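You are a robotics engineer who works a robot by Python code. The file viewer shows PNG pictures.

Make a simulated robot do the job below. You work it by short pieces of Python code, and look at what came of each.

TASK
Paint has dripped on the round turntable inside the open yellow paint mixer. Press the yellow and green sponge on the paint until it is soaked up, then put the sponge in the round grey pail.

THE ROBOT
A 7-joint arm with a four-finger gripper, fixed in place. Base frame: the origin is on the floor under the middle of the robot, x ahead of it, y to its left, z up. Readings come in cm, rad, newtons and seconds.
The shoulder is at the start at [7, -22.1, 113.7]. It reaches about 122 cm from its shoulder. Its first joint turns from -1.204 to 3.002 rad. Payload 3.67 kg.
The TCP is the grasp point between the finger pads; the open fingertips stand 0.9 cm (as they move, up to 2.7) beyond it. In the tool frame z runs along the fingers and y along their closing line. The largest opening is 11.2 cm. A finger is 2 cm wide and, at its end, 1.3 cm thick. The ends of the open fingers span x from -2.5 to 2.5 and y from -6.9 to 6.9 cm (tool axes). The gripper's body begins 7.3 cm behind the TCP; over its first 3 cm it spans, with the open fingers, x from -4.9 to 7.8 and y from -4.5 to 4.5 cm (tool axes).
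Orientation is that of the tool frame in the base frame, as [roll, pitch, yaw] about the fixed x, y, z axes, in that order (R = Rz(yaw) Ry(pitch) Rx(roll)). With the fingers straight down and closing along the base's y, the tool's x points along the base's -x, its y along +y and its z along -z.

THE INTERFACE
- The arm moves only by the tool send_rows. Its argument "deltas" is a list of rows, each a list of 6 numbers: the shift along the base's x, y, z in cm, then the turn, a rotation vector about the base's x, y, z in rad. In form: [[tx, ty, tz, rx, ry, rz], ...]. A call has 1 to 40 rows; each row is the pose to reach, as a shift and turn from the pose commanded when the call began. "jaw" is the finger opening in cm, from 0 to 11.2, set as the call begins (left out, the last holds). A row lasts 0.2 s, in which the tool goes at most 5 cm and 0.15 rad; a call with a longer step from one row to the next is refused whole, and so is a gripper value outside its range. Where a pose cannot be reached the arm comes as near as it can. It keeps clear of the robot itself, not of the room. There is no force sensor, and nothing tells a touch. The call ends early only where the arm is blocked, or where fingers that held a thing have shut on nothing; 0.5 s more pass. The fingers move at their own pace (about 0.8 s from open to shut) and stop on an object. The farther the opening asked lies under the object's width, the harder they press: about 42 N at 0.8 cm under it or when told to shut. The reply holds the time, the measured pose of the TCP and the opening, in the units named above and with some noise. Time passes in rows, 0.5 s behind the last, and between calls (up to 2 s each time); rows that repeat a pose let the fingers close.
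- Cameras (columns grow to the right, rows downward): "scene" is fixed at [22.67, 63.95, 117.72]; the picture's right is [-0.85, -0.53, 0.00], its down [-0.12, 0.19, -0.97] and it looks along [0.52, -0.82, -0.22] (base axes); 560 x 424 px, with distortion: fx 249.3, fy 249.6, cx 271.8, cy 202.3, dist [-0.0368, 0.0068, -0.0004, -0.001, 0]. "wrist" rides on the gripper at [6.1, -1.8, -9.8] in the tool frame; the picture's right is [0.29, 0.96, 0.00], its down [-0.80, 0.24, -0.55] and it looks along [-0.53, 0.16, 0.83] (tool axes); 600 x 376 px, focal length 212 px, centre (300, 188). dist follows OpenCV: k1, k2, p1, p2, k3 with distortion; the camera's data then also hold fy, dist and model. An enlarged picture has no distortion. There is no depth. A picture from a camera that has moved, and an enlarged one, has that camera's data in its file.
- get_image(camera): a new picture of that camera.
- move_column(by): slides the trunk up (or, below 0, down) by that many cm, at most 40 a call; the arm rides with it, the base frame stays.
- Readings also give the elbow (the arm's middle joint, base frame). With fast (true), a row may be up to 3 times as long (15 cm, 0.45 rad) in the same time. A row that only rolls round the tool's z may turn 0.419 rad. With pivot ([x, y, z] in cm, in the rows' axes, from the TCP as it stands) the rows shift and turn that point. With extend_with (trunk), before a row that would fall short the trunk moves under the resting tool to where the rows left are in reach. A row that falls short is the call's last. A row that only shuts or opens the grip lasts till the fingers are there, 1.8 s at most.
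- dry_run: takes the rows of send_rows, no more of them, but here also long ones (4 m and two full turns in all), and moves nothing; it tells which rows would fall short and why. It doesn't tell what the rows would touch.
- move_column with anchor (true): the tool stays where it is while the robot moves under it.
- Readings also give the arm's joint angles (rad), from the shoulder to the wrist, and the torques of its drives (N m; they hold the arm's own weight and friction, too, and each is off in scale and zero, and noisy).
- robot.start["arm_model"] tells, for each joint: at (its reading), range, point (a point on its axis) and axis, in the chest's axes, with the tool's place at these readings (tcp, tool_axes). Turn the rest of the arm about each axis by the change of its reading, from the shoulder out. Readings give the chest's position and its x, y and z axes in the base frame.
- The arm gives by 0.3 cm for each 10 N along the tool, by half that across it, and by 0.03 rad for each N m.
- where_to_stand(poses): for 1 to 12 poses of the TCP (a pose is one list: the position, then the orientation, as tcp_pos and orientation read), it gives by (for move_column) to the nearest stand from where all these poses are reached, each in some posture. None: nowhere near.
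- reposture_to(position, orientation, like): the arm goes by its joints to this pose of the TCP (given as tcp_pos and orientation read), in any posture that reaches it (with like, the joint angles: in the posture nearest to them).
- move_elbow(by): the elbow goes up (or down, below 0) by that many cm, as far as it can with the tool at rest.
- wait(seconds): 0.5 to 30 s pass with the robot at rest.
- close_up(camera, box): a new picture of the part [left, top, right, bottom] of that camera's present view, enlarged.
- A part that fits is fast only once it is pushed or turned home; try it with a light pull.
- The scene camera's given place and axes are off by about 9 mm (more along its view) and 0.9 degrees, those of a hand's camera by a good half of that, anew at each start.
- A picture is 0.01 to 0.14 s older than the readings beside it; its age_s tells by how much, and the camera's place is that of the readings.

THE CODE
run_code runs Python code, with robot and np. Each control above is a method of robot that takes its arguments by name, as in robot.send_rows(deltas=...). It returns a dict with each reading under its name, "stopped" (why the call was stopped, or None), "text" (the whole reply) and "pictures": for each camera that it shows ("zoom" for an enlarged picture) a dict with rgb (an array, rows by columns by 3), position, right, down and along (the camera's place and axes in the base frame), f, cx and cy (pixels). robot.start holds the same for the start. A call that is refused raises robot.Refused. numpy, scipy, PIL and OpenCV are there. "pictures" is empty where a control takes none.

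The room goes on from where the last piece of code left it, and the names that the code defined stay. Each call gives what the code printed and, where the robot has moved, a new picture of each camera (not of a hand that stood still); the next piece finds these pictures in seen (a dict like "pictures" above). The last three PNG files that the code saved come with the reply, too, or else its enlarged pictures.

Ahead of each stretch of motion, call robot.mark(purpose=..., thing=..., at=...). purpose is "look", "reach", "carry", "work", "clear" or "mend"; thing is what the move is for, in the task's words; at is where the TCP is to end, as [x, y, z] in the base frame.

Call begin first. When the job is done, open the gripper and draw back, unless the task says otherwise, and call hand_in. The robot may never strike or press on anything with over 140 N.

Request:
begin()

```text
The code runs in /workdir/runs/start0.
time: 0.0
tcp_pos: [53.79, -1.59, 130.78]
orientation: [-3.141, 0.0, -3.141]
gripper_width: 11.2
joint angles: [2.559, 0.527, 1.216, 1.894, 2.417, 1.534, -1.95]
joint torques: [30.17, -8.11, 11.67, -9.56, 0.11, 0.2, -0.11]
elbow: [34.0, -45.53, 151.9]
trunk travel left (down, up): [-58.5, 25.5]
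chest position: [0.06, -0.06, 113.71]
chest axes: [[1.0, 0.0, -0.0001], [0.0, 1.0, 0.0003], [0.0001, -0.0003, 1.0]]
at 0 s; pictures: scene, wrist
```

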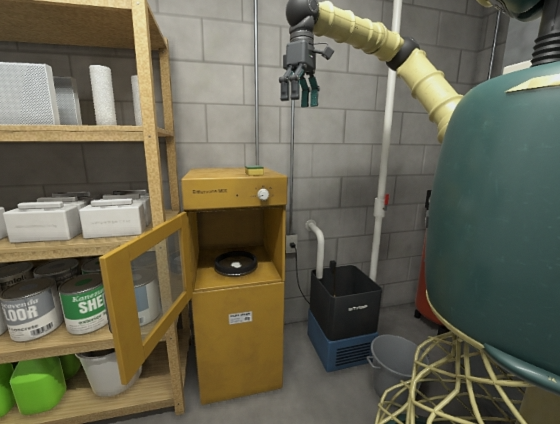

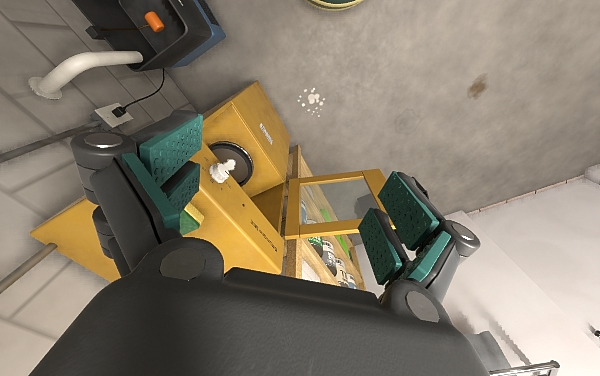

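```python
from PIL import Image
s=robot.start
print({k:v for k,v in s.items() if k not in('pictures',)})
for c,p in s['pictures'].items(): print(c,{k:v for k,v in p.items() if k!='rgb'})
def cu(cam,box,name):
    r=robot.close_up(camera=cam,box=box)
    p=r['pictures']['zoom']
    print(name,p['rgb'].shape,{k:v for k,v in p.items() if k!='rgb'})
    Image.fromarray(p['rgb']).save(name+'.png')
    return p
z1=cu('scene',[170,150,310,300],'z1')
z2=cu('scene',[225,150,285,200],'z2')
z3=cu('scene',[330,290,470,424],'z3')
```

```text
{'stopped': None, 'text': 'time: 0.0\ntcp_pos: [53.79, -1.59, 130.78]\norientation: [-3.141, 0.0, -3.141]\ngripper_width: 11.2\njoint angles: [2.559, 0.527, 1.216, 1.894, 2.417, 1.534, -1.95]\njoint torques: [30.17, -8.11, 11.67, -9.56, 0.11, 0.2, -0.11]\nelbow: [34.0, -45.53, 151.9]\ntrunk travel left (down, up): [-58.5, 25.5]\nchest position: [0.06, -0.06, 113.71]\nchest axes: [[1.0, 0.0, -0.0001], [0.0, 1.0, 0.0003], [0.0001, -0.0003, 1.0]]', 'time': 0.0, 'tcp_pos': [53.79, -1.59, 130.78], 'orientation': [-3.141, 0.0, -3.141], 'gripper_width': 11.2, 'joint angles': [2.559, 0.527, 1.216, 1.894, 2.417, 1.534, -1.95], 'joint torques': [30.17, -8.11, 11.67, -9.56, 0.11, 0.2, -0.11], 'elbow': [34.0, -45.53, 151.9], 'trunk travel left (down, up)': [-58.5, 25.5], 'chest position': [0.06, -0.06, 113.71], 'chest axes': [[1.0, 0.0, -0.0001], [0.0, 1.0, 0.0003], [0.0001, -0.0003, 1.0]], 'arm_model': {'at': [2.55813, 0.52657, 1.21737, 1.89403, 2.41763, 1.53362, -1.94918], 'range': [[-1.15192, 2.96706], [-0.40143, 2.56563], [-2.56563, 2.56563], [0.03491, 2.51327], [-2.86234, 2.86234], [-2.00713, 2.00713], [-3.00197, 3.00197]], 'point': [[6.98, -13.58, 0.01], [6.98, -22.11, 0.02], [14.41, -29.95, 11.28], [33.75, -45.27, 38.29], [41.7, -31.8, 40.46], [53.74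, -1.49, 39.25], [53.75, -1.49, 33.75]], 'axis': [[0.0, -1.0, 0.0003], [0.8347, -0.0002, -0.5507], [0.4761, -0.5024, 0.7218], [-0.6873, 0.2995, 0.6618], [0.3689, 0.9287, -0.0371], [-0.9294, 0.3692, -0.0001], [0.0001, 0.0, -1.0]], 'slides': [False, False, False, False, False, False, False], 'tcp': [53.75, -1.49, 17.1], 'tool_axes': [[-1.0, -0.0002, -0.0001], [-0.0002, 1.0, 0.0], [0.0001, 0.0, -1.0]]}}
scene {'position': array([ 22.67,  63.95, 117.72]), 'right': array([-0.8462, -0.5328,  0.    ]), 'down': array([-0.1193,  0.1894, -0.9746]), 'along': array([ 0.5193, -0.8248, -0.2238]), 'f': 249.3, 'cx': 271.8, 'cy': 202.3, 'fy': 249.6, 'dist': array([-0.0368,  0.0068, -0.0004, -0.001 ,  0.    ]), 'model': 'radial', 'age_s': 0.083}
wrist {'position': array([ 47.7 ,  -3.38, 140.39]), 'right': array([-2.885e-01,  9.574e-01, -7.000e-04]), 'down': array([0.797 , 0.2406, 0.554 ]), 'along': array([ 0.5306,  0.1593, -0.8325]), 'f': 212.5, 'cx': 300.0, 'cy': 188.0, 'age_s': 0.043}
z1 (420, 560, 3) {'position': array([ 22.67,  63.95, 117.72]), 'right': array([-0.8462, -0.5328,  0.    ]), 'down': array([-0.1193,  0.1894, -0.9746]), 'along': array([ 0.5193, -0.8248, -0.2238]), 'f': 692.6, 'cx': 369.3, 'cy': 145.8, 'age_s': 0.083}
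z2 (420, 560, 3) {'position': array([ 22.67,  63.95, 117.72]), 'right': array([-0.8462, -0.5328,  0.    ]), 'down': array([-0.1193,  0.1894, -0.9746]), 'along': array([ 0.5193, -0.8248, -0.2238]), 'f': 2092.6, 'cx': 421.2, 'cy': 439.3, 'age_s': 0.083}
z3 (420, 560, 3) {'position': array([ 22.67,  63.95, 117.72]), 'right': array([-0.8462, -0.5328,  0.    ]), 'down': array([-0.1193,  0.1894, -0.9746]), 'along': array([ 0.5193, -0.8248, -0.2238]), 'f': 730.4, 'cx': -110.0, 'cy': -258.6, 'age_s': 0.083}
at 0 s; pictures: z1.png, z2.png, z3.png
```

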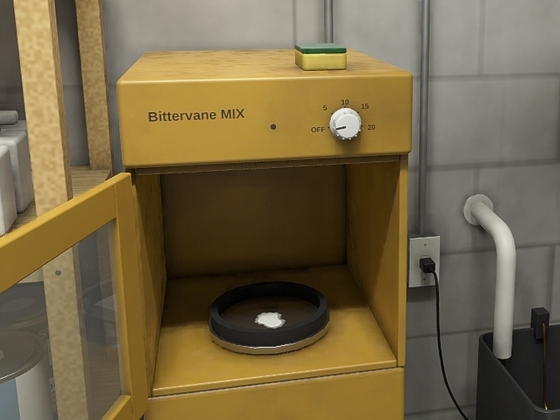

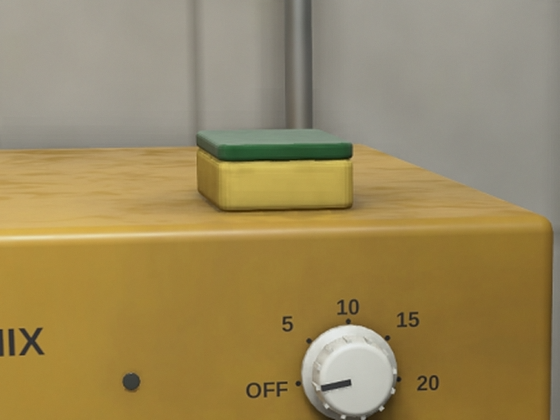

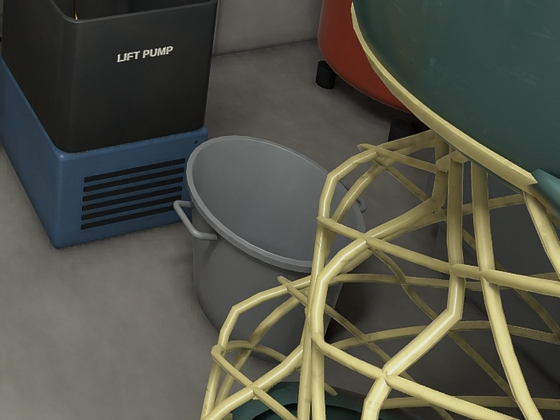

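```python
w1=cu('wrist',[170,70,320,200],'w1')
w2=cu('wrist',[160,150,310,290],'w2')
z4=cu('scene',[205,240,270,285],'z4')
```

```text
w1 (376, 600, 3) {'position': array([ 47.7 ,  -3.38, 140.39]), 'right': array([-2.885e-01,  9.574e-01, -7.000e-04]), 'down': array([0.797 , 0.2406, 0.554 ]), 'along': array([ 0.5306,  0.1593, -0.8325]), 'f': 614.6, 'cx': 459.1, 'cy': 341.3, 'age_s': 0.043}
w2 (376, 600, 3) {'position': array([ 47.7 ,  -3.38, 140.39]), 'right': array([-2.885e-01,  9.574e-01, -7.000e-04]), 'down': array([0.797 , 0.2406, 0.554 ]), 'along': array([ 0.5306,  0.1593, -0.8325]), 'f': 570.7, 'cx': 474.6, 'cy': 102.1, 'age_s': 0.043}
z4 (420, 560, 3) {'position': array([ 22.67,  63.95, 117.72]), 'right': array([-0.8462, -0.5328,  0.    ]), 'down': array([-0.1193,  0.1894, -0.9746]), 'along': array([ 0.5193, -0.8248, -0.2238]), 'f': 2134.3, 'cx': 575.1, 'cy': -307.1, 'age_s': 0.083}
at 0 s; pictures: w1.png, w2.png, z4.png
```

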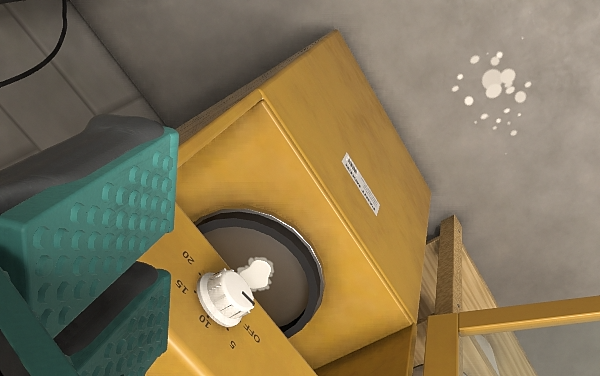

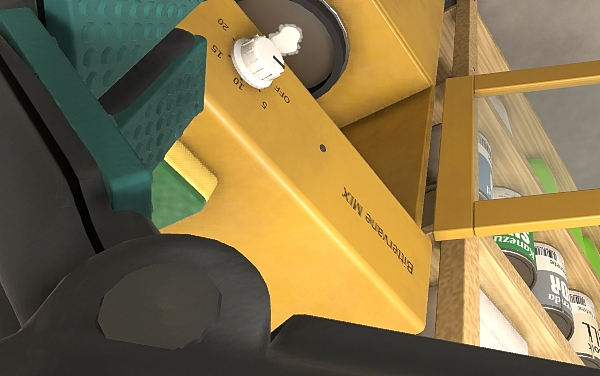

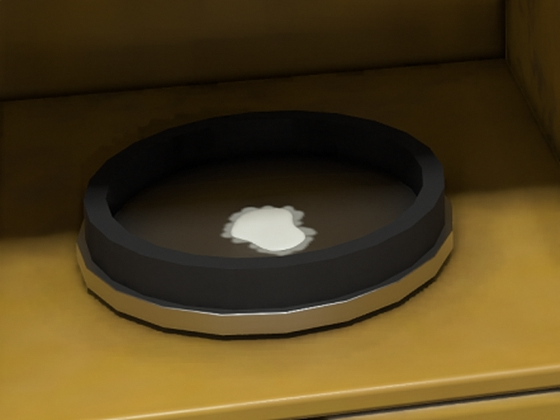

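```python
import cv2
from scipy.spatial.transform import Rotation as Rot
def ray(p,u,v):
    if 'dist' in p and p['dist'] is not None:
        K=np.array([[p['f'],0,p['cx']],[0,p.get('fy',p['f']),p['cy']],[0,0,1]])
        x,y=cv2.undistortPoints(np.array([[[u,v]]],float),K,np.array(p['dist']))[0,0]
    else: x,y=(u-p['cx'])/p['f'],(v-p['cy'])/p['f']
    d=np.array(p['along'])+x*np.array(p['right'])+y*np.array(p['down'])
    return np.array(p['position'],float),d/np.linalg.norm(d)
def tri(*obs):
    A=np.zeros((3,3));b=np.zeros(3);rs=[ray(*o) for o in obs]
    for o,d in rs:
        M=np.eye(3)-np.outer(d,d);A+=M;b+=M@o
    X=np.linalg.solve(A,b)
    return X.round(2),[round(float(np.linalg.norm(np.cross(X-o,d))),2) for o,d in rs]
def onz(p,u,v,z):
    o,d=ray(p,u,v);return (o+d*(z-o[2])/d[2]).round(2)
def proj(p,X):
    d=np.array(X,float)-p['position'];z=d@p['along']
    return np.array([p['cx']+p['f']*(d@p['right'])/z,p['cy']+p['f']*(d@p['down'])/z]).T
S0=s['pictures']['scene'];W0=s['pictures']['wrist']
print('lamp',tri((z2,131,382),(w2,322.5,148)))
print('paint',tri((z4,268,229),(w1,256,273)))
print('knob',tri((z2,351,380),(w1,236,293)))
print('label',tri((S0,240,318),(w1,361,184)))
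print('botR',tri((S0,282,388),(w1,336,31)),onz(S0,282,388,0),onz(w1,336,31,0))
print('botL',tri((S0,201,404),(w1,431,192)),onz(S0,201,404,0),onz(w1,431,192,0))
print('flR',tri((z1,404,368),(w1,261,90)))
print('flRin',tri((z1,397,363),(w1,263,99)))
print('flL',tri((z1,151,392),(w1,411,325)))
print('topL',tri((z1,118,82),(w2,423,332)))
print('headbotL',tri((z1,124,168),(w2,432,244)))
print('sponge bl',tri((z2,218,211),(w2,218,181)))
print('door top',tri((z1,128,173),(w2,436,240)))
for z in (20,25,30): print(z,[onz(z3,u,v,z) for u,v in[(187,172),(230,136),(310,270),(345,190),(240,244)]])
Image.fromarray(S0['rgb']).resize((1680,1272),Image.LANCZOS).save('s0.png')
Image.fromarray(W0['rgb']).resize((1800,1128),Image.LANCZOS).save('w0.png')
```

```text
lamp (array([82.97, -7.37, 99.1 ]), [0.06, 0.06])
paint (array([ 95.12, -19.43,  61.92]), [0.24, 0.24])
knob (array([ 74.83, -13.12,  99.07]), [0.11, 0.11])
label (array([84.82, -8.79, 43.73]), [0.14, 0.14])
botR (array([ 71.35, -23.05,  -1.48]), [0.08, 0.08]) [ 70.67 -21.99   0.  ] [ 71.18 -22.81   0.  ]
botL (array([98.93,  5.02, -0.63]), [0.17, 0.17]) [98.7   5.38  0.  ] [98.54  4.91  0.  ]
flR (array([ 70.55, -22.38,  59.15]), [0.01, 0.01])
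flRin (array([ 71.38, -21.78,  60.04]), [0.1, 0.1])
flL (array([98.3 ,  4.03, 59.76]), [0.04, 0.04])
topL (array([ 97.31,   6.18, 105.85]), [0.09, 0.09])
headbotL (array([97.26,  6.35, 94.43]), [0.06, 0.06])
sponge bl (array([ 82.93, -14.13, 106.07]), [0.18, 0.18])
door top (array([96.54,  6.56, 94.07]), [0.31, 0.31])
20 [array([ 35.51, -49.86,  20.  ]), array([ 30.61, -62.44,  20.  ]), array([ 17.03, -40.6 ,  20.  ]), array([ 13.03, -59.67,  20.  ]), array([ 26.14, -39.82,  20.  ])]
25 [array([ 34.85, -44.03,  25.  ]), array([ 30.2 , -55.98,  25.  ]), array([ 17.32, -35.25,  25.  ]), array([ 13.53, -53.35,  25.  ]), array([ 25.96, -34.51,  25.  ])]
30 [array([ 34.19, -38.21,  30.  ]), array([ 29.79, -49.51,  30.  ]), array([ 17.61, -29.9 ,  30.  ]), array([ 14.02, -47.02,  30.  ]), array([ 25.78, -29.2 ,  30.  ])]
at 0 s; pictures: s0.png, w0.png
```

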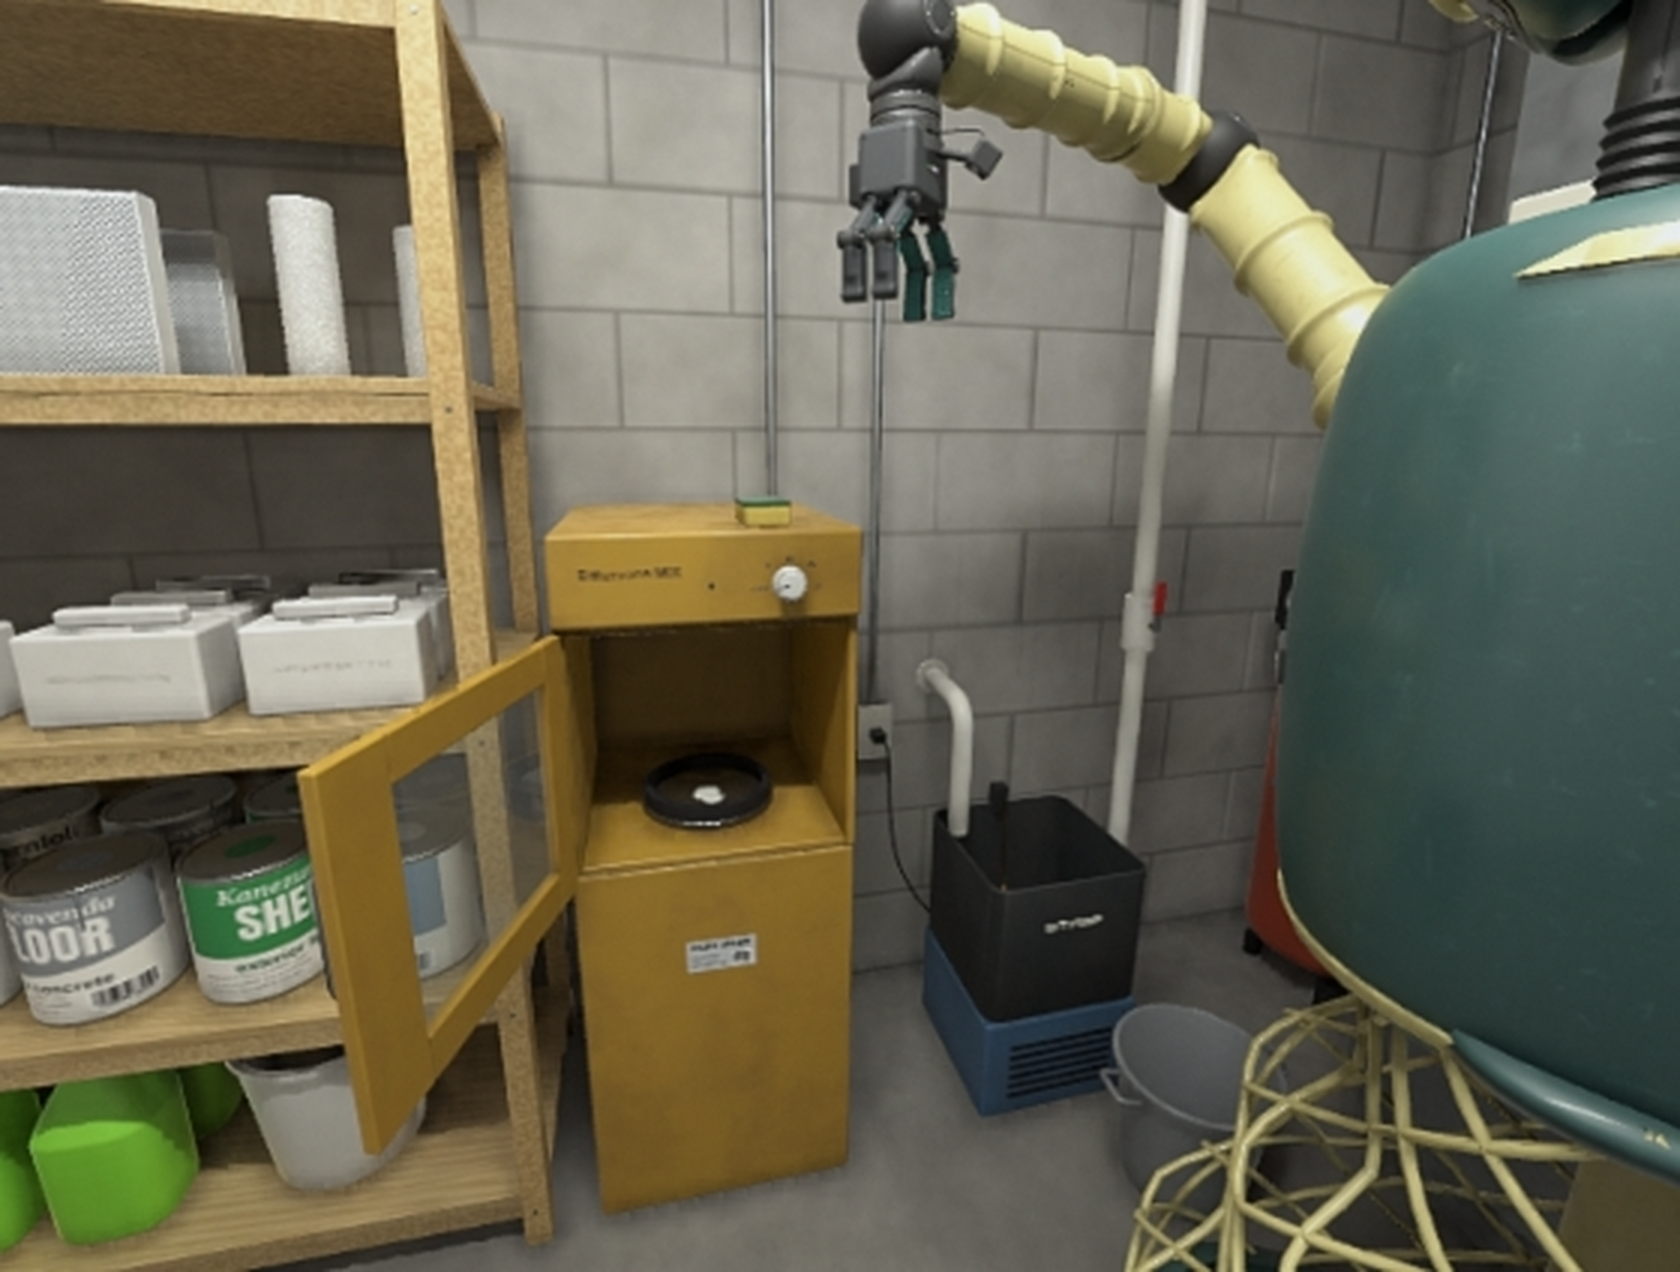

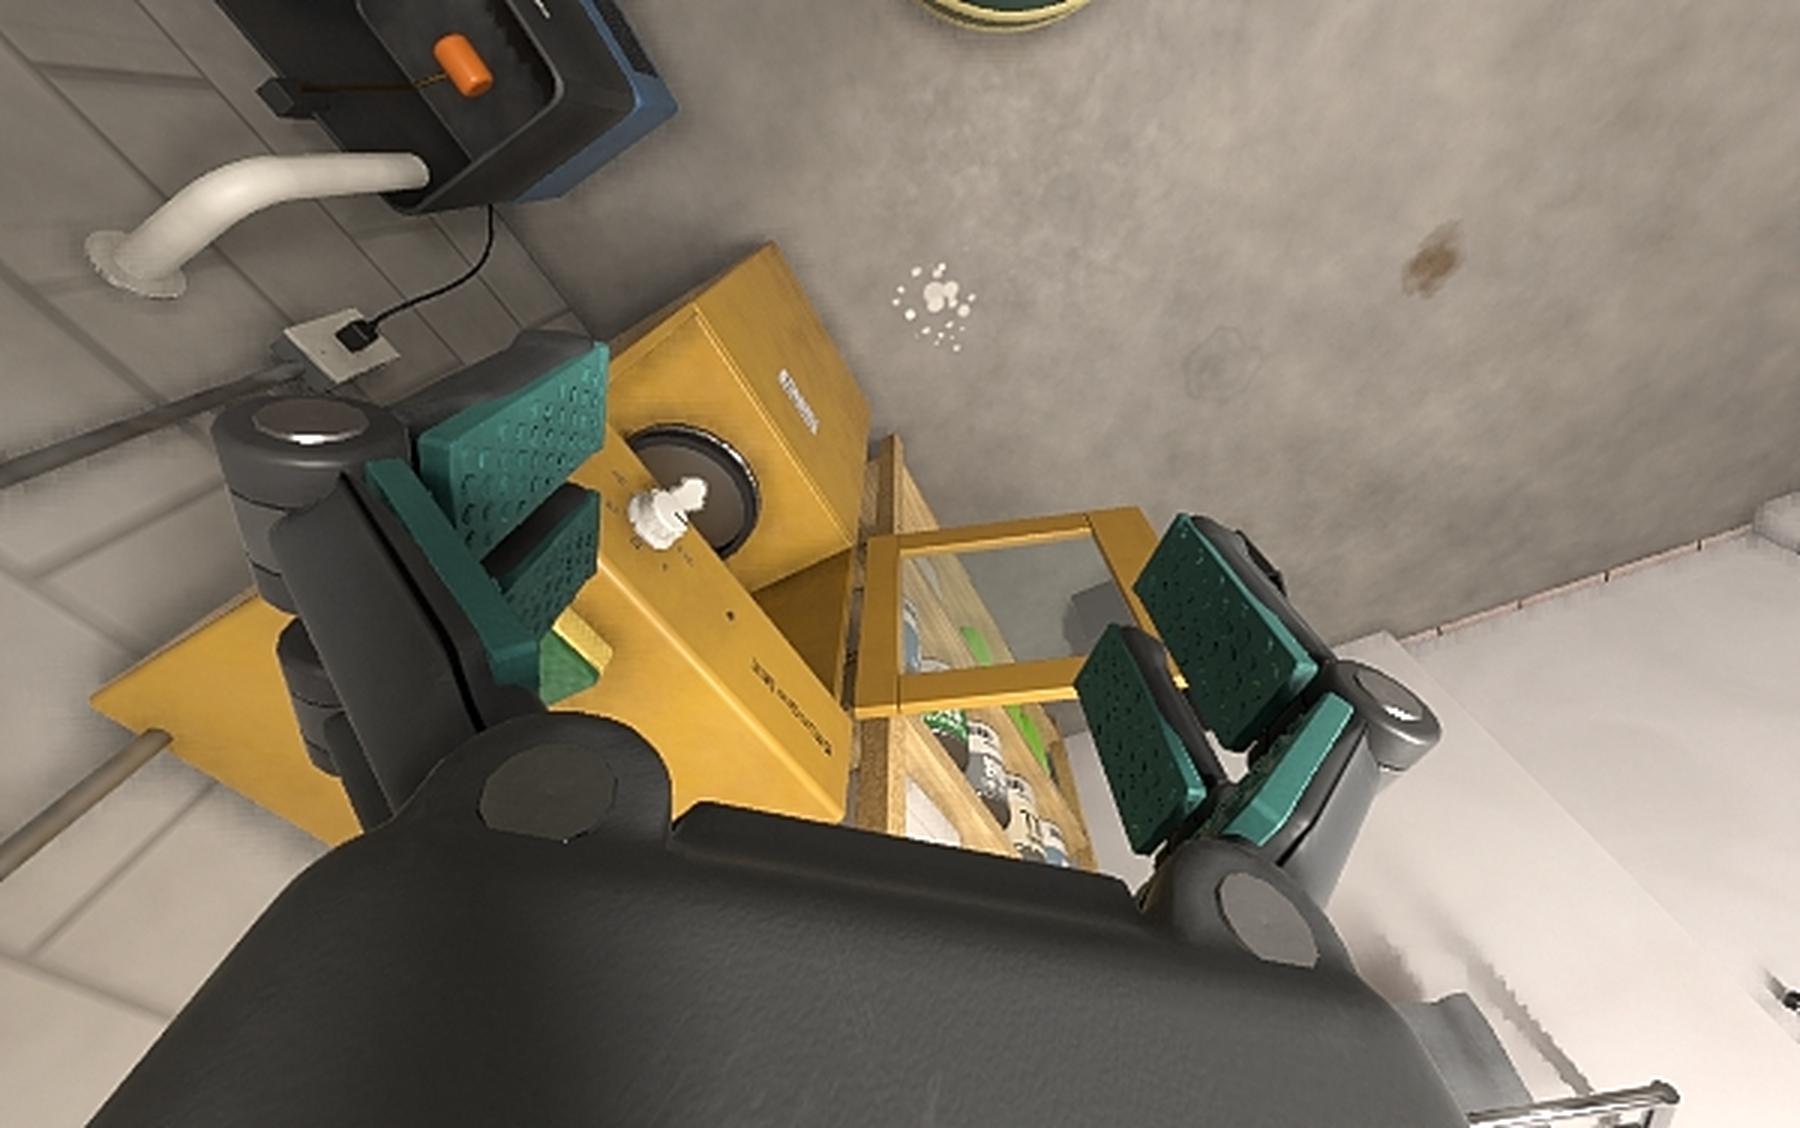

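```python
zh=cu('scene',[265,0,355,112],'zh')
zs=cu('scene',[240,160,270,180],'zs')
ws=cu('wrist',[170,195,220,245],'ws')
print('door end',onz(S0,100,257,94),onz(S0,105,258,94))
print('paint', [onz(z4,u,v,61.9) for u,v in [(220,233),(318,233),(265,205),(275,256)]])
for z in (63.5,64.5): print('rim', [onz(z4,u,v,z) for u,v in [(84,205),(445,185),(268,111),(270,269),(106,205),(423,185),(270,258)]])
def Rtool(head,tilt):
    # heading (deg) of lean, tilt from straight down (deg)
    R0=np.diag([-1,1,-1.])
    return Rot.from_euler('z',head,degrees=True).as_matrix()@Rot.from_euler('y',-tilt,degrees=True).as_matrix()@R0
print(Rtool(-46,30))
R0=Rot.from_euler('xyz',s['orientation']).as_matrix()
rv=Rot.from_matrix(Rtool(-46,30)@R0.T).as_rotvec()
r=robot.dry_run(deltas=[list(np.array([83,-19,109])-s['tcp_pos'])+list(rv)])
print(r)
e=Rot.from_matrix(Rtool(-46,30)).as_euler('xyz')
print(robot.where_to_stand(poses=[[95,-19.4,65]+list(e)]))
print(robot.where_to_stand(poses=[[24,-45,10]+list(Rot.from_matrix(Rtool(-46,0)).as_euler('xyz'))]))
```

```text
zh (420, 560, 3) {'position': array([ 22.67,  63.95, 117.72]), 'right': array([-0.8462, -0.5328,  0.    ]), 'down': array([-0.1193,  0.1894, -0.9746]), 'along': array([ 0.5193, -0.8248, -0.2238]), 'f': 897.3, 'cx': 138.1, 'cy': 745.9, 'age_s': 0.083}
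zs (420, 560, 3) {'position': array([ 22.67,  63.95, 117.72]), 'right': array([-0.8462, -0.5328,  0.    ]), 'down': array([-0.1193,  0.1894, -0.9746]), 'along': array([ 0.5193, -0.8248, -0.2238]), 'f': 3570.2, 'cx': 520.4, 'cy': 672.5, 'age_s': 0.083}
ws (376, 600, 3) {'position': array([ 47.7 ,  -3.38, 140.39]), 'right': array([-2.885e-01,  9.574e-01, -7.000e-04]), 'down': array([0.797 , 0.2406, 0.554 ]), 'along': array([ 0.5306,  0.1593, -0.8325]), 'f': 1597.9, 'cx': 1089.6, 'cy': -52.6, 'age_s': 0.043}
door end [81.01 41.94 94.  ] [79.55 41.57 94.  ]
paint [array([ 97.41, -17.71,  61.9 ]), array([ 92.8 , -20.62,  61.9 ]), array([ 97.52, -21.67,  61.9 ]), array([ 93.1 , -17.29,  61.9 ])]
rim [array([103.87, -13.86,  63.5 ]), array([ 88.36, -26.55,  63.5 ]), array([103.43, -29.01,  63.5 ]), array([ 90.39, -13.73,  63.5 ]), array([102.84, -14.51,  63.5 ]), array([ 89.41, -25.89,  63.5 ]), array([ 91.16, -14.65,  63.5 ])]
rim [array([102.37, -12.43,  64.5 ]), array([ 87.15, -24.88,  64.5 ]), array([101.94, -27.3 ,  64.5 ]), array([ 89.14, -12.3 ,  64.5 ]), array([101.36, -13.06,  64.5 ]), array([ 88.18, -24.23,  64.5 ]), array([ 89.9, -13.2,  64.5])]
[[-0.6015918   0.7193398   0.34732919]
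 [ 0.62296654  0.69465837 -0.3596699 ]
 [-0.5         0.         -0.8660254 ]]
{'stopped': None, 'text': 'every row is in reach', 'every row is in reach': '', 'pictures': {}}
{'stopped': None, 'text': 'by: -20.0', 'by': -20.0, 'pictures': {}}
{'stopped': None, 'text': 'by: -10.0', 'by': -10.0, 'pictures': {}}
at 0 s; pictures: scene, wrist, zh.png, zs.png, ws.png
```

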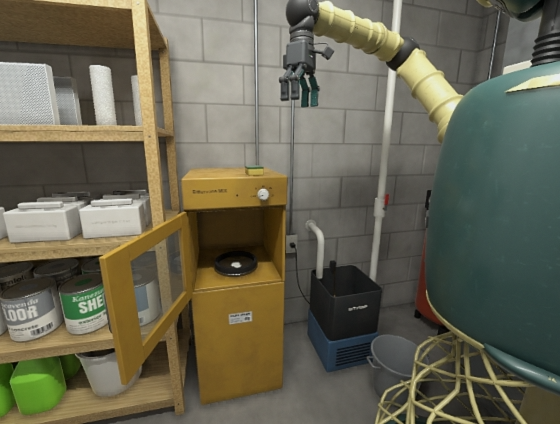

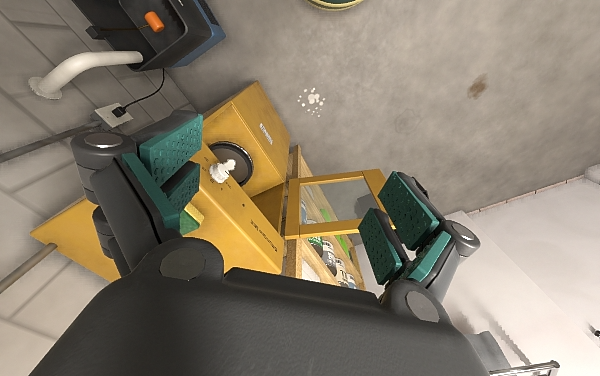

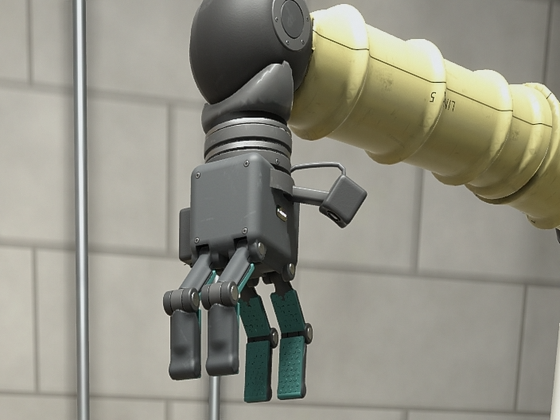

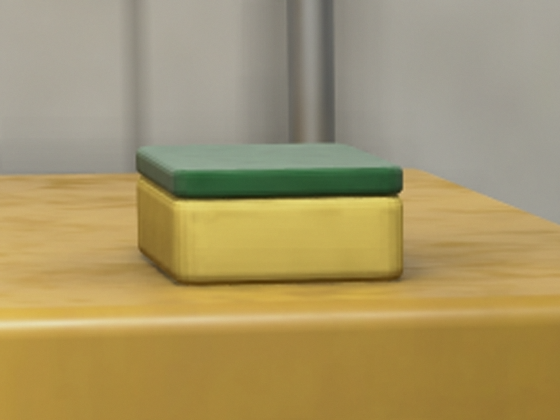

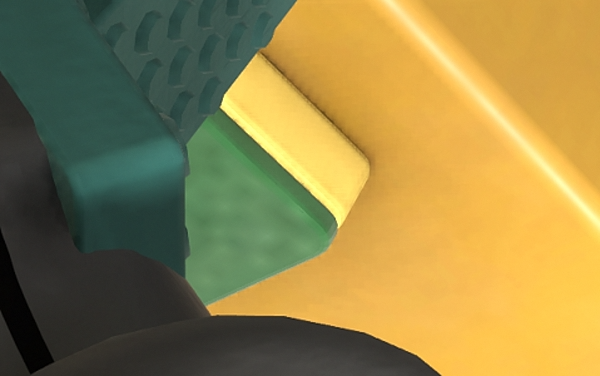

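```python
print('proj cam',proj(zh,W0['position']),'tcp',proj(zh,s['tcp_pos']),'wrist',proj(zh,[53.79,-1.59,152.93]))
for sx in(-2.5,2.5):
  for sy in (-5.6,6.9): print(sx,sy,proj(zh,[53.79+sx,-1.59+sy,129.88]))
print('top FL',tri((zs,176,171),(ws,333,243)),'bot FL',tri((zs,181,283),(ws,371,166)))
for zt in (109.1,):
    P=[onz(zs,u,v,zt) for u,v in [(173,171),(404,167),(350,143),(136,146)]];print(P)
    print([onz(ws,u,v,zt) for u,v in [(205,123),(325,236),(322,253),(207,304)]])
print([onz(zs,u,v,106.05) for u,v in [(180,284),(403,278),(139,248)]])
print([onz(ws,u,v,106.05) for u,v in [(260,52),(366,157)]])
am=s['arm_model']
q0=np.array(am['at']);PT=np.array(am['point']);AX=np.array(am['axis']);AX/=np.linalg.norm(AX,axis=1)[:,None]
RNG=np.array(am['range'])
def fk(q,cz=113.71):
    R=np.eye(3);t=np.zeros(3);pts=[]
    for i in range(7):
        pts.append(R@PT[i]+t)
        Ri=Rot.from_rotvec(AX[i]*(q[i]-q0[i])).as_matrix()
        t=R@(PT[i]-Ri@PT[i])+t;R=R@Ri
    c=np.array([0.06,-0.06,cz])
    return R@np.array(am['tcp'])+t+c,R@np.array(am['tool_axes']).T,np.array(pts)+c
print(fk(np.array(s['joint angles'])))
print(np.linalg.norm(PT[3]-PT[1]),np.linalg.norm(PT[5]-PT[3]))
```

```text
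proj cam [345.85941785 210.94791831] tcp [252.58352001 361.16449671] wrist [261.687344    19.83880566]
-2.5 -5.6 [311.49965571 381.75302939]
-2.5 6.9 [242.2803649  354.81414098]
2.5 -5.6 [253.65341215 387.34146849]
2.5 6.9 [177.83123301 362.42407122]
top FL (array([ 82.73, -14.02, 109.18]), [0.14, 0.14]) bot FL (array([ 82.74, -14.14, 106.11]), [0.13, 0.13])
[array([ 84.01, -15.36, 109.1 ]), array([ 79.31, -19.86, 109.1 ]), array([ 85.47, -26.05, 109.1 ]), array([ 90.27, -21.67, 109.1 ])]
[array([ 79.26, -17.35, 109.1 ]), array([ 82.43, -14.29, 109.1 ]), array([ 83.1 , -14.35, 109.1 ]), array([ 86.03, -17.33, 109.1 ])]
[array([ 83.42, -14.8 , 106.05]), array([ 78.99, -19.29, 106.05]), array([ 90.13, -21.52, 106.05])]
[array([ 79.31, -17.27, 106.05]), array([ 82.32, -14.35, 106.05])]
(array([ 53.84302536,  -1.61526649, 130.81356499]), array([[-9.99999735e-01,  2.02276707e-04,  7.34487023e-04],
       [ 2.01646188e-04,  9.99999631e-01, -8.58441475e-04],
       [-7.34660395e-04, -8.58273132e-04, -9.99999367e-01]]), array([[  7.04      , -13.64      , 113.72      ],
       [  7.03999353, -22.17      , 113.73      ],
       [ 14.45834083, -30.01579824, 124.99364387],
       [ 33.77465354, -45.35157556, 152.01163967],
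       [ 41.74100759, -31.89089515, 154.17949257],
       [ 53.81897148,  -1.59624113, 152.96354602],
       [ 53.83246115,  -1.60097411, 147.46355551]]))
52.13071455485719 48.13740853016498
at 0 s; pictures: none, as the robot has not moved
```

```python
hd=np.radians(-46);Nv=np.array([np.cos(hd),np.sin(hd),0]);Lv=np.array([-np.sin(hd),np.cos(hd),0]);Om=np.array([84.3,-8.7,0])
def tom(X): X=np.atleast_2d(X)-Om;return np.c_[X@Nv,X@Lv,X[:,2]]
def dbox(P,lo,hi):
    d=np.maximum(np.array(lo)-P,P-np.array(hi));return np.linalg.norm(np.maximum(d,0),axis=1)+np.minimum(d.max(1),0)
def clear(X):
    P=tom(X)
    o={'head':dbox(P,[-2.2,-20,94.3],[40,20,107]),'R':dbox(P,[0,-20.2,0],[40,-18.5,95]),'L':dbox(P,[0,18.5,0],[40,20,95]),'base':dbox(P,[0,-20,0],[40,20,61]),'knob':dbox(P,[-4.7,-12.5,97.5],[0,-7.5,102.5])}
    a=np.array([96.3,6.5]);b=np.array([79,42]);X=np.atleast_2d(X);t=np.clip((X[:,:2]-a)@(b-a)/((b-a)@(b-a)),0,1)
    dh=np.linalg.norm(X[:,:2]-a-t[:,None]*(b-a),axis=1)-1;dz=np.maximum(0,np.maximum(60-X[:,2],X[:,2]-95));o['door']=np.hypot(dh,dz)
    return o
def elbow_sw(W,cz,sw):
    S=np.array([7.04,-22.17,cz]);d=np.linalg.norm(W-S);u=(W-S)/d
    a=(52.13**2-48.14**2+d*d)/(2*d);r=np.sqrt(max(52.13**2-a*a,0))
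    up=np.array([0,0,1.])-u*u[2];up/=np.linalg.norm(up);rt=np.cross(u,up)
    return S+a*u+r*(np.cos(np.radians(sw))*up+np.sin(np.radians(sw))*rt)
def swivel(pts):
    S,E,W=pts[1],pts[3],pts[5];u=(W-S)/np.linalg.norm(W-S);up=np.array([0,0,1.])-u*u[2];up/=np.linalg.norm(up);rt=np.cross(u,up)
    return np.degrees(np.arctan2((E-S)@rt,(E-S)@up))
print('swivel now',swivel(fk(q0)[2]))
for tilt in(35,45):
  for head in(-46,-65,-80):
    R=Rtool(head,tilt);T=np.array([94.6,-19.2,66])-2*np.array([np.cos(np.radians(head)),np.sin(np.radians(head)),0]);W=T-22.15*R[:,2]
    for cz in(74,58):
      out=[]
      for sw in(0,20,40,60):
        E=elbow_sw(W,cz,sw);c=clear(W+np.linspace(0,1,50)[:,None]*(E-W));k=min(c,key=lambda k:c[k].min());out.append((k,round(c[k].min(),1)))
      print(tilt,head,cz,W.round(1),[f'{a}:{b}' for a,b in out])
```

```text
swivel now 56.55363291718462
35 -46 74 [84.4 -8.6 84.1] ['head:5.1', 'head:3.2', 'head:1.6', 'R:-0.2']
35 -46 58 [84.4 -8.6 84.1] ['head:7.8', 'head:6.8', 'R:3.7', 'R:1.1']
35 -65 74 [88.4 -5.9 84.1] ['head:5.1', 'head:3.4', 'head:1.7', 'R:0.1']
35 -65 58 [88.4 -5.9 84.1] ['head:8.0', 'head:7.4', 'R:4.5', 'R:1.7']
35 -80 74 [92.  -4.7 84.1] ['head:4.8', 'head:3.3', 'head:2.1', 'R:0.2']
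35 -80 58 [92.  -4.7 84.1] ['head:8.3', 'head:8.0', 'R:4.9', 'R:2.1']
45 -46 74 [82.3 -6.5 81.7] ['knob:8.0', 'head:5.8', 'head:3.5', 'R:1.5']
45 -46 58 [82.3 -6.5 81.7] ['head:10.7', 'R:8.9', 'R:5.5', 'R:2.8']
45 -65 74 [87.1 -3.2 81.7] ['head:8.1', 'head:5.9', 'head:3.5', 'R:1.6']
45 -65 58 [87.1 -3.2 81.7] ['head:10.8', 'head:9.8', 'R:6.2', 'R:3.2']
45 -80 74 [91.5 -1.8 81.7] ['head:7.6', 'head:5.8', 'head:4.0', 'R:1.8']
45 -80 58 [91.5 -1.8 81.7] ['L:8.5', 'L:8.5', 'R:6.5', 'R:3.5']
at 0 s; pictures: none, as the robot has not moved
```

```python
from scipy.optimize import least_squares
def ik_sw(T,R,cz,sw,qi):
    W=np.array(T)-22.15*R[:,2];E=elbow_sw(W,cz,sw)
    def f(q):
        p,Rq,pts=fk(q,cz);return np.r_[p-T,30*Rot.from_matrix(Rq@R.T).as_rotvec(),0.3*(pts[3]-E)]
    r=least_squares(f,qi);return r.x,r.cost
def sweep(T,R,cz,sws,show):
    q=q0.copy();res={}
    for sw in sws:
        q,c=ik_sw(np.array(T,float),R,cz,sw,q);res[sw]=q.copy()
        if sw in show:
            pts=fk(q,cz)[2];c=clear(pts[5]+np.linspace(0,1,50)[:,None]*(pts[3]-pts[5]));k=min(c,key=lambda k:c[k].min())
            print('  ',sw,q.round(2),'ok' if ((q>RNG[:,0])&(q<RNG[:,1])).all() else 'LIM',pts[3].round(0),k,round(c[k].min(),1))
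    return res
for tilt in (35,45):
    print('sponge',tilt);sweep([81.5,-17.8,111],Rtool(-46,tilt),113.7,range(60,191,10),(60,100,120,140,160,180))
    for head in(-46,-60):
        print('paint',tilt,head);sweep([93.5,-18,66],Rtool(head,tilt),113.7,range(60,201,10),(140,160,180,200))
print('pail');sweep([24,-45,15],Rtool(-46,10),113.7,range(60,201,10),(60,100,140,160,180,200));
```

```text
sponge 35
   60 [ 2.22  0.55  1.02  1.78  1.49  1.49 -1.23] ok [ 45. -47. 140.] head 22.9
   100 [ 1.6   0.62  1.84  1.78  1.03  2.02 -1.4 ] LIM [ 51. -50. 116.] head 17.8
   120 [ 1.32  0.51  2.22  1.78  0.7   2.24 -1.61] LIM [ 53. -45. 104.] head 12.5
   140 [ 1.13  0.32  2.53  1.78  0.27  2.37 -1.95] LIM [ 53. -37.  95.] head 7.4
   160 [ 1.    0.09  2.79  1.78 -0.23  2.37 -2.35] LIM [ 53. -25.  89.] head 7.2
   180 [ 0.94 -0.17  3.02  1.78 -0.67  2.25 -2.69] LIM [ 51. -13.  87.] head 11.7
paint 35 -46
   140 [ 0.75  0.27  2.41  1.3   0.06  1.62 -1.82] ok [ 44. -34.  79.] R 3.8
   160 [ 0.64  0.1   2.71  1.3  -0.22  1.6  -2.03] LIM [ 41. -26.  74.] R 6.9
   180 [ 0.58 -0.09  3.    1.3  -0.49  1.52 -2.24] LIM [ 39. -17.  73.] head 10.2
   200 [ 0.58 -0.3   3.29  1.3  -0.75  1.39 -2.42] LIM [38. -7. 74.] head 10.2
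paint 35 -60
   140 [ 0.8   0.22  2.39  1.2   0.04  1.72 -1.61] ok [ 46. -31.  80.] R 4.4
   160 [ 0.7   0.07  2.7   1.2  -0.27  1.7  -1.82] LIM [ 43. -24.  76.] R 7.7
   180 [ 0.64 -0.11  2.99  1.2  -0.57  1.61 -2.  ] LIM [ 41. -16.  75.] head 10.2
   200 [ 0.64 -0.3   3.29  1.2  -0.85  1.48 -2.16] LIM [40. -7. 76.] head 10.2
sponge 45
   60 [ 2.19  0.53  1.03  1.83  1.31  1.57 -1.14] ok [ 46. -46. 139.] head 21.6
   100 [ 1.56  0.61  1.84  1.83  0.83  2.07 -1.42] LIM [ 52. -49. 114.] head 15.9
   120 [ 1.28  0.49  2.21  1.83  0.47  2.25 -1.7 ] LIM [ 53. -44. 102.] head 10.8
   140 [ 1.08  0.3   2.52  1.83  0.03  2.32 -2.07] LIM [ 53. -36.  93.] head 7.2
   160 [ 0.95  0.07  2.77  1.83 -0.42  2.27 -2.44] LIM [ 51. -24.  86.] head 9.2
   180 [ 0.88 -0.19  2.99  1.83 -0.79  2.1  -2.73] LIM [ 49. -12.  84.] knob 13.3
paint 45 -46
   140 [ 0.72  0.26  2.38  1.32 -0.13  1.58 -1.78] ok [ 43. -33.  77.] R 6.0
   160 [ 0.6   0.09  2.69  1.32 -0.4   1.52 -1.99] LIM [ 39. -25.  73.] R 9.1
   180 [ 0.54 -0.1   2.97  1.32 -0.65  1.41 -2.18] LIM [ 37. -16.  71.] R 12.2
   200 [ 0.53 -0.31  3.25  1.32 -0.88  1.26 -2.35] LIM [35. -7. 73.] head 12.6
paint 45 -60
   140 [ 0.78  0.2   2.36  1.2  -0.15  1.71 -1.59] ok [ 45. -30.  79.] R 6.6
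   160 [ 0.67  0.05  2.67  1.2  -0.45  1.65 -1.79] LIM [ 42. -23.  75.] R 10.0
   180 [ 0.61 -0.13  2.96  1.2  -0.74  1.54 -1.96] LIM [ 39. -15.  73.] head 12.6
   200 [ 0.6  -0.32  3.25  1.2  -1.01  1.38 -2.09] LIM [38. -6. 75.] head 12.6
pail
   60 [-0.2   0.85  2.19  1.42  0.17  0.66 -1.33] ok [  2. -59.  77.] R 52.2
   100 [-0.5   0.49  2.93  1.42  0.21  0.75 -2.04] LIM [-12. -46.  71.] R 52.2
   140 [-0.47  0.06  3.48  1.42  0.15  0.83 -2.69] LIM [-13. -26.  66.] R 52.2
   160 [-0.37 -0.14  3.75  1.42  0.09  0.86 -3.  ] LIM [ -9. -17.  64.] R 52.2
   180 [-0.22 -0.3   4.06  1.42  0.03  0.88 -3.31] LIM [ -2. -10.  64.] R 52.2
   200 [-0.01 -0.4   4.4   1.42 -0.03  0.88 -3.62] LIM [ 7. -5. 64.] R 52.2
at 0 s; pictures: none, as the robot has not moved
```

```python
for tilt in (40,48):
    print('sponge',tilt);sweep([81.5,-17.8,111],Rtool(-46,tilt),100,range(60,-41,-10),(60,20,0,-20,-30))
    for cz in(74,62,56):
      for head in(-46,-60):
        print('paint',tilt,head,cz);sweep([93.5,-18,66],Rtool(head,tilt),cz,range(60,-51,-10),(10,0,-10,-20,-30))
for cz in (62,80,100):
    print('pail',cz);sweep([24,-45,15],Rtool(-46,10),cz,range(60,-41,-10),(60,30,0,-20));
```

```text
sponge 40
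   60 [ 2.34  0.52  1.07  1.69  1.53  1.61 -1.35] ok [ 42. -45. 131.] head 22.2
   20 [ 2.7   0.16  0.45  1.69  2.    1.08 -1.45] ok [ 32. -29. 145.] head 22.2
   0 [ 2.78 -0.08  0.21  1.69  2.33  0.86 -1.64] ok [ 29. -17. 147.] head 22.2
   -20 [ 2.81 -0.33 -0.03  1.69  2.78  0.71 -1.96] ok [ 27.  -5. 145.] head 22.2
   -30 [ 2.79 -0.45 -0.16  1.69  3.05  0.68 -2.16] LIM [ 27.   0. 143.] head 22.2
paint 40 -46 74
   10 [ 2.38 -0.01  0.27  1.49  2.    0.83 -1.38] ok [ 45. -20. 109.] head 5.4
   0 [ 2.41 -0.13  0.14  1.49  2.19  0.72 -1.47] ok [ 44. -15. 110.] head 6.4
   -10 [ 2.41 -0.24  0.01  1.49  2.42  0.63 -1.6 ] ok [ 43. -10. 109.] head 7.3
   -20 [ 2.41 -0.35 -0.13  1.49  2.69  0.56 -1.78] ok [ 43.  -5. 108.] head 8.2
   -30 [ 2.38 -0.46 -0.27  1.49  3.01  0.53 -2.01] LIM [ 42.   0. 106.] head 8.9
paint 40 -60 74
   10 [ 2.33 -0.04  0.28  1.39  2.09  1.01 -1.27] ok [ 47. -19. 107.] knob 5.4
   0 [ 2.35 -0.15  0.14  1.39  2.27  0.92 -1.35] ok [ 46. -14. 108.] head 6.4
   -10 [ 2.36 -0.25  0.01  1.39  2.46  0.84 -1.46] ok [ 45.  -9. 107.] head 7.3
   -20 [ 2.36 -0.36 -0.13  1.39  2.69  0.77 -1.59] ok [ 44.  -4. 106.] head 8.2
   -30 [ 2.33 -0.47 -0.28  1.39  2.94  0.74 -1.75] LIM [ 43.   0. 104.] head 8.9
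paint 40 -46 62
   10 [ 2.5  -0.    0.29  1.42  2.15  0.93 -1.58] ok [ 41. -21. 101.] head 7.6
   0 [ 2.52 -0.11  0.15  1.42  2.34  0.84 -1.67] ok [ 40. -16. 102.] head 8.3
   -10 [ 2.53 -0.22  0.02  1.42  2.55  0.77 -1.8 ] ok [ 39. -11. 101.] head 9.0
   -20 [ 2.52 -0.33 -0.12  1.42  2.8   0.71 -1.96] ok [ 39.  -6. 100.] head 9.5
   -30 [ 2.5  -0.43 -0.27  1.42  3.06  0.69 -2.14] LIM [38. -1. 98.] head 10.1
paint 40 -60 62
   10 [ 2.44 -0.03  0.3   1.31  2.18  1.13 -1.43] ok [ 43. -20.  99.] head 7.8
   0 [ 2.46 -0.13  0.16  1.31  2.36  1.04 -1.51] ok [ 42. -15. 100.] head 8.5
   -10 [ 2.47 -0.23  0.02  1.31  2.55  0.97 -1.61] ok [ 41. -10.  99.] head 9.1
   -20 [ 2.47 -0.33 -0.12  1.31  2.75  0.92 -1.73] ok [41. -6. 98.] head 9.6
   -30 [ 2.44 -0.43 -0.27  1.31  2.97  0.89 -1.87] LIM [40. -1. 96.] head 10.1
paint 40 -46 56
   10 [ 2.54 -0.    0.29  1.36  2.21  1.   -1.67] ok [ 39. -21.  97.] head 8.9
   0 [ 2.56 -0.1   0.16  1.36  2.4   0.91 -1.77] ok [ 38. -16.  97.] head 9.4
   -10 [ 2.57 -0.21  0.02  1.36  2.6   0.85 -1.89] ok [ 38. -11.  97.] head 9.8
   -20 [ 2.56 -0.31 -0.12  1.36  2.83  0.8  -2.03] ok [37. -7. 96.] head 10.2
   -30 [ 2.54 -0.42 -0.27  1.36  3.08  0.78 -2.18] LIM [37. -2. 94.] head 10.6
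paint 40 -60 56
   10 [ 2.48 -0.03  0.31  1.25  2.22  1.19 -1.51] ok [ 42. -20.  95.] head 9.2
   0 [ 2.5  -0.12  0.16  1.25  2.39  1.12 -1.59] ok [ 41. -15.  95.] head 9.5
   -10 [ 2.51 -0.22  0.02  1.25  2.58  1.05 -1.69] ok [ 40. -11.  95.] head 9.9
   -20 [ 2.5  -0.32 -0.12  1.25  2.77  1.   -1.8 ] ok [39. -6. 94.] head 10.3
   -30 [ 2.48 -0.42 -0.28  1.25  2.98  0.98 -1.92] LIM [39. -2. 92.] head 10.6
sponge 48
   60 [ 2.32  0.52  1.09  1.74  1.38  1.66 -1.29] ok [ 42. -45. 131.] head 21.2
   20 [ 2.7   0.15  0.48  1.74  1.82  1.11 -1.31] ok [ 32. -28. 145.] head 21.2
   0 [ 2.79 -0.09  0.24  1.74  2.11  0.85 -1.44] ok [ 28. -17. 147.] head 21.2
   -20 [ 2.82 -0.34  0.01  1.74  2.53  0.65 -1.72] ok [ 26.  -5. 145.] head 21.2
   -30 [ 2.81 -0.47 -0.12  1.74  2.81  0.58 -1.93] LIM [ 26.   1. 143.] head 21.2
paint 48 -46 74
   10 [ 2.38 -0.03  0.28  1.54  1.79  0.86 -1.19] ok [ 46. -20. 109.] knob 7.5
   0 [ 2.4  -0.14  0.16  1.54  1.94  0.74 -1.24] ok [ 44. -14. 110.] knob 8.6
   -10 [ 2.41 -0.26  0.03  1.54  2.13  0.63 -1.33] ok [ 43.  -9. 109.] head 9.8
   -20 [ 2.41 -0.38 -0.1   1.54  2.38  0.53 -1.47] ok [ 42.  -3. 108.] head 10.8
   -30 [ 2.39 -0.49 -0.24  1.54  2.69  0.46 -1.69] LIM [ 41.   2. 105.] head 11.6
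paint 48 -60 74
   10 [ 2.32 -0.06  0.29  1.42  1.92  1.06 -1.13] ok [ 47. -18. 107.] knob 7.3
   0 [ 2.35 -0.17  0.16  1.42  2.08  0.95 -1.19] ok [ 46. -13. 107.] knob 8.8
   -10 [ 2.36 -0.28  0.03  1.42  2.26  0.86 -1.28] ok [ 45.  -8. 107.] head 9.8
   -20 [ 2.35 -0.38 -0.11  1.42  2.47  0.77 -1.39] ok [ 44.  -3. 105.] head 10.8
   -30 [ 2.33 -0.49 -0.26  1.42  2.71  0.71 -1.54] LIM [ 43.   2. 103.] head 11.6
paint 48 -46 62
   10 [ 2.5  -0.01  0.3   1.48  1.94  0.93 -1.4 ] ok [ 41. -20. 102.] head 9.8
   0 [ 2.52 -0.12  0.17  1.47  2.11  0.83 -1.47] ok [ 40. -15. 102.] head 10.7
   -10 [ 2.54 -0.23  0.04  1.47  2.31  0.73 -1.58] ok [ 39. -10. 102.] head 11.5
   -20 [ 2.53 -0.35 -0.09  1.47  2.55  0.65 -1.72] ok [ 38.  -5. 100.] head 12.1
   -30 [ 2.51 -0.46 -0.24  1.47  2.83  0.59 -1.91] LIM [38.  0. 98.] head 12.7
paint 48 -60 62
   10 [ 2.43 -0.05  0.32  1.36  2.02  1.15 -1.31] ok [ 43. -19.  99.] head 10.0
   0 [ 2.46 -0.15  0.18  1.36  2.18  1.05 -1.37] ok [ 42. -14. 100.] head 10.8
   -10 [ 2.47 -0.25  0.04  1.36  2.36  0.96 -1.46] ok [41. -9. 99.] head 11.5
   -20 [ 2.47 -0.36 -0.1   1.36  2.56  0.89 -1.57] ok [40. -4. 98.] head 12.1
   -30 [ 2.45 -0.46 -0.25  1.36  2.78  0.84 -1.7 ] LIM [40.  0. 96.] head 12.6
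paint 48 -46 56
   10 [ 2.55 -0.01  0.31  1.42  2.01  0.98 -1.51] ok [ 39. -21.  97.] R 11.1
   0 [ 2.57 -0.11  0.18  1.42  2.18  0.88 -1.59] ok [ 38. -16.  98.] head 11.7
   -10 [ 2.58 -0.22  0.04  1.42  2.38  0.79 -1.69] ok [ 37. -10.  97.] head 12.3
   -20 [ 2.58 -0.33 -0.09  1.42  2.61  0.72 -1.83] ok [36. -6. 96.] head 12.7
   -30 [ 2.56 -0.44 -0.24  1.42  2.87  0.67 -2.  ] LIM [36. -1. 94.] head 13.1
paint 48 -60 56
   10 [ 2.48 -0.04  0.33  1.3   2.06  1.2  -1.4 ] ok [ 42. -19.  95.] head 11.3
   0 [ 2.5  -0.14  0.19  1.3   2.22  1.11 -1.46] ok [ 41. -14.  95.] head 11.9
   -10 [ 2.52 -0.24  0.05  1.3   2.4   1.03 -1.55] ok [ 40. -10.  95.] head 12.3
   -20 [ 2.51 -0.34 -0.1   1.3   2.59  0.96 -1.65] ok [39. -5. 94.] head 12.7
   -30 [ 2.49 -0.44 -0.25  1.3   2.8   0.91 -1.77] LIM [38. -1. 92.] head 13.1
pail 62
   60 [ 1.85  1.8   3.52  4.    3.75  0.98 -1.46] LIM [ -7. -72.  62.] R 52.2
   30 [-0.81  1.8   5.9   4.    3.54  0.74 -0.89] LIM [ 14. -72.  74.] R 52.2
   0 [-1.17  2.23  5.96  4.    3.1   0.64 -0.11] LIM [ 36. -63.  78.] R 50.8
   -20 [-1.32  2.51  5.89  4.    2.8   0.71  0.41] LIM [ 48. -52.  76.] R 36.0
pail 80
   60 [ 2.28  1.91 -0.22  2.25  0.33  1.02 -1.34] ok [ -4. -71.  66.] R 52.2
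   30 [ 4.39  1.75 -2.57  2.25  0.19  0.89 -0.76] LIM [ 17. -73.  74.] R 52.2
   0 [ 4.71  2.19 -3.14  2.25 -0.03  0.85 -0.12] LIM [ 37. -65.  76.] R 50.8
   -20 [ 4.68  2.49 -3.29  2.25 -0.18  0.89  0.3 ] LIM [ 48. -54.  75.] R 37.4
pail 100
   60 [-0.38  1.03  2.37  1.8   0.21  0.84 -1.33] ok [ -1. -66.  72.] R 52.2
   30 [ 0.46  1.14  1.27  1.8   0.11  0.77 -0.74] ok [ 17. -68.  77.] R 52.2
   0 [ 1.02  0.87  0.44  1.8  -0.04  0.75 -0.12] ok [ 35. -61.  79.] R 50.8
   -20 [ 1.12  0.62  0.14  1.8  -0.13  0.77  0.29] ok [ 44. -52.  78.] R 39.0
at 0 s; pictures: none, as the robot has not moved
```

```python
Rg=Rtool(-45.5,45)
T1=np.array([74.5,-10.5,134.5])
res=sweep(T1,Rg,113.71,range(60,-11,-5),(20,10,5,0,-5))
q1=res[0]
for t in np.linspace(0,1,9):
    p,R,pts=fk(q0+t*(q1-q0));print(p.round(1),pts[3].round(0),R[:,2].round(2))
print(onz(S0,385,150,125), ray(S0,385,150))
def onwall(p,u,v,dep):
    o,d=ray(p,u,v);return (o+d*(dep-(o-Om)@Nv)/(d@Nv)).round(1)
print('backcorner',tom(onz(W0,30,232,106)),'outlet',tom(tri((S0,292.5,245),(W0,118,111))[0]))
print('pipe',onwall(S0,385,150,35),'pump corner',tri((S0,334,296),(W0,187,31)),onz(S0,381,289,40),onz(S0,328,371,0))
```

```text
20 [ 2.82  0.14  0.62  1.72  2.    1.27 -1.41] ok [ 26. -27. 162.] head 47.1
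   10 [ 2.89  0.03  0.49  1.72  2.13  1.15 -1.48] ok [ 23. -22. 163.] head 47.1
   5 [ 2.92 -0.02  0.43  1.72  2.21  1.1  -1.53] ok [ 22. -19. 164.] head 47.1
   0 [ 2.94 -0.08  0.38  1.72  2.28  1.04 -1.57] ok [ 21. -17. 164.] head 47.1
   -5 [ 2.96 -0.14  0.32  1.72  2.37  0.99 -1.63] ok [ 20. -14. 164.] head 47.1
[ 53.8  -1.6 130.8] [ 34. -45. 152.] [ 0.  0. -1.]
[ 56.3  -0.4 129.1] [ 33. -42. 154.] [ 0.04 -0.05 -1.  ]
[ 59.    0.  127.7] [ 32. -38. 157.] [ 0.1  -0.1  -0.99]
[ 61.8  -0.3 126.8] [ 31. -35. 158.] [ 0.16 -0.16 -0.97]
[ 64.7  -1.3 126.5] [ 29. -31. 160.] [ 0.22 -0.23 -0.95]
[ 67.5  -2.9 127.1] [ 27. -27. 162.] [ 0.29 -0.29 -0.91]
[ 70.2  -5.1 128.5] [ 25. -24. 163.] [ 0.36 -0.36 -0.86]
[ 72.6  -7.7 131. ] [ 23. -20. 163.] [ 0.43 -0.43 -0.79]
[ 74.5 -10.5 134.5] [ 21. -17. 164.] [ 0.5  -0.5  -0.71]
[-41.67 520.52 125.  ] (array([ 22.67,  63.95, 117.72]), array([ 0.1395179 , -0.99009369, -0.01578717]))
backcorner [[ 40.89995903 -19.54778379 106.        ]] outlet [[ 40.36445276 -35.46238505  58.74      ]]
pipe [ 45.1 -95.2 115.2] pump corner (array([ 54.67, -43.73,  45.7 ]), [0.3, 0.3]) [ 36.63 -72.47  40.  ] [ 54.53 -43.49   0.  ]
at 0 s; pictures: none, as the robot has not moved
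```

```python
T1=np.array([75.0,-11.0,131.0])
q1=sweep(T1,Rg,113.71,range(60,-1,-5),(0,))[0]
def rep(r):
    global cur
    cur=r
    q=np.array(r['joint angles']);cz=r['chest position'][2];pts=fk(q,cz)[2]
    c=clear(pts[5]+np.linspace(0,1,50)[:,None]*(pts[3]-pts[5]))
    print('stopped',r['stopped']);print(r['text']);print('swivel',round(swivel(pts),1),{k:round(float(v.min()),1) for k,v in c.items()})
robot.mark(purpose='reach',thing='yellow and green sponge',at=[75,-11,118])
r=robot.reposture_to(position=T1.tolist(),orientation=Rot.from_matrix(Rg).as_euler('xyz').tolist(),like=q1.tolist());rep(r)
rA=r
WA=robot.get_image(camera='wrist')['pictures']['wrist']
```

```text
0 [ 2.91 -0.09  0.36  1.76  2.25  0.99 -1.52] ok [ 22. -16. 163.] head 43.7
stopped None
time: 3.1
tcp_pos: [74.91, -10.96, 130.98]
orientation: [-3.141, 0.786, 2.35]
gripper_width: 11.2
joint angles: [2.899, -0.051, 0.4, 1.758, 2.199, 1.026, -1.489]
joint torques: [28.79, 5.89, -1.25, -12.76, -0.94, 0.24, -0.07]
elbow: [22.48, -17.9, 163.02]
trunk travel left (down, up): [-58.5, 25.5]
chest position: [0.03, -0.02, 113.75]
chest axes: [[1.0, 0.0, 0.0001], [0.0, 1.0, 0.0], [-0.0001, 0.0, 1.0]]
swivel 3.1 {'head': 43.7, 'R': 56.5, 'L': 61.7, 'base': 88.0, 'knob': 46.9, 'door': 60.1}
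at 3 s; pictures: scene, wrist
```

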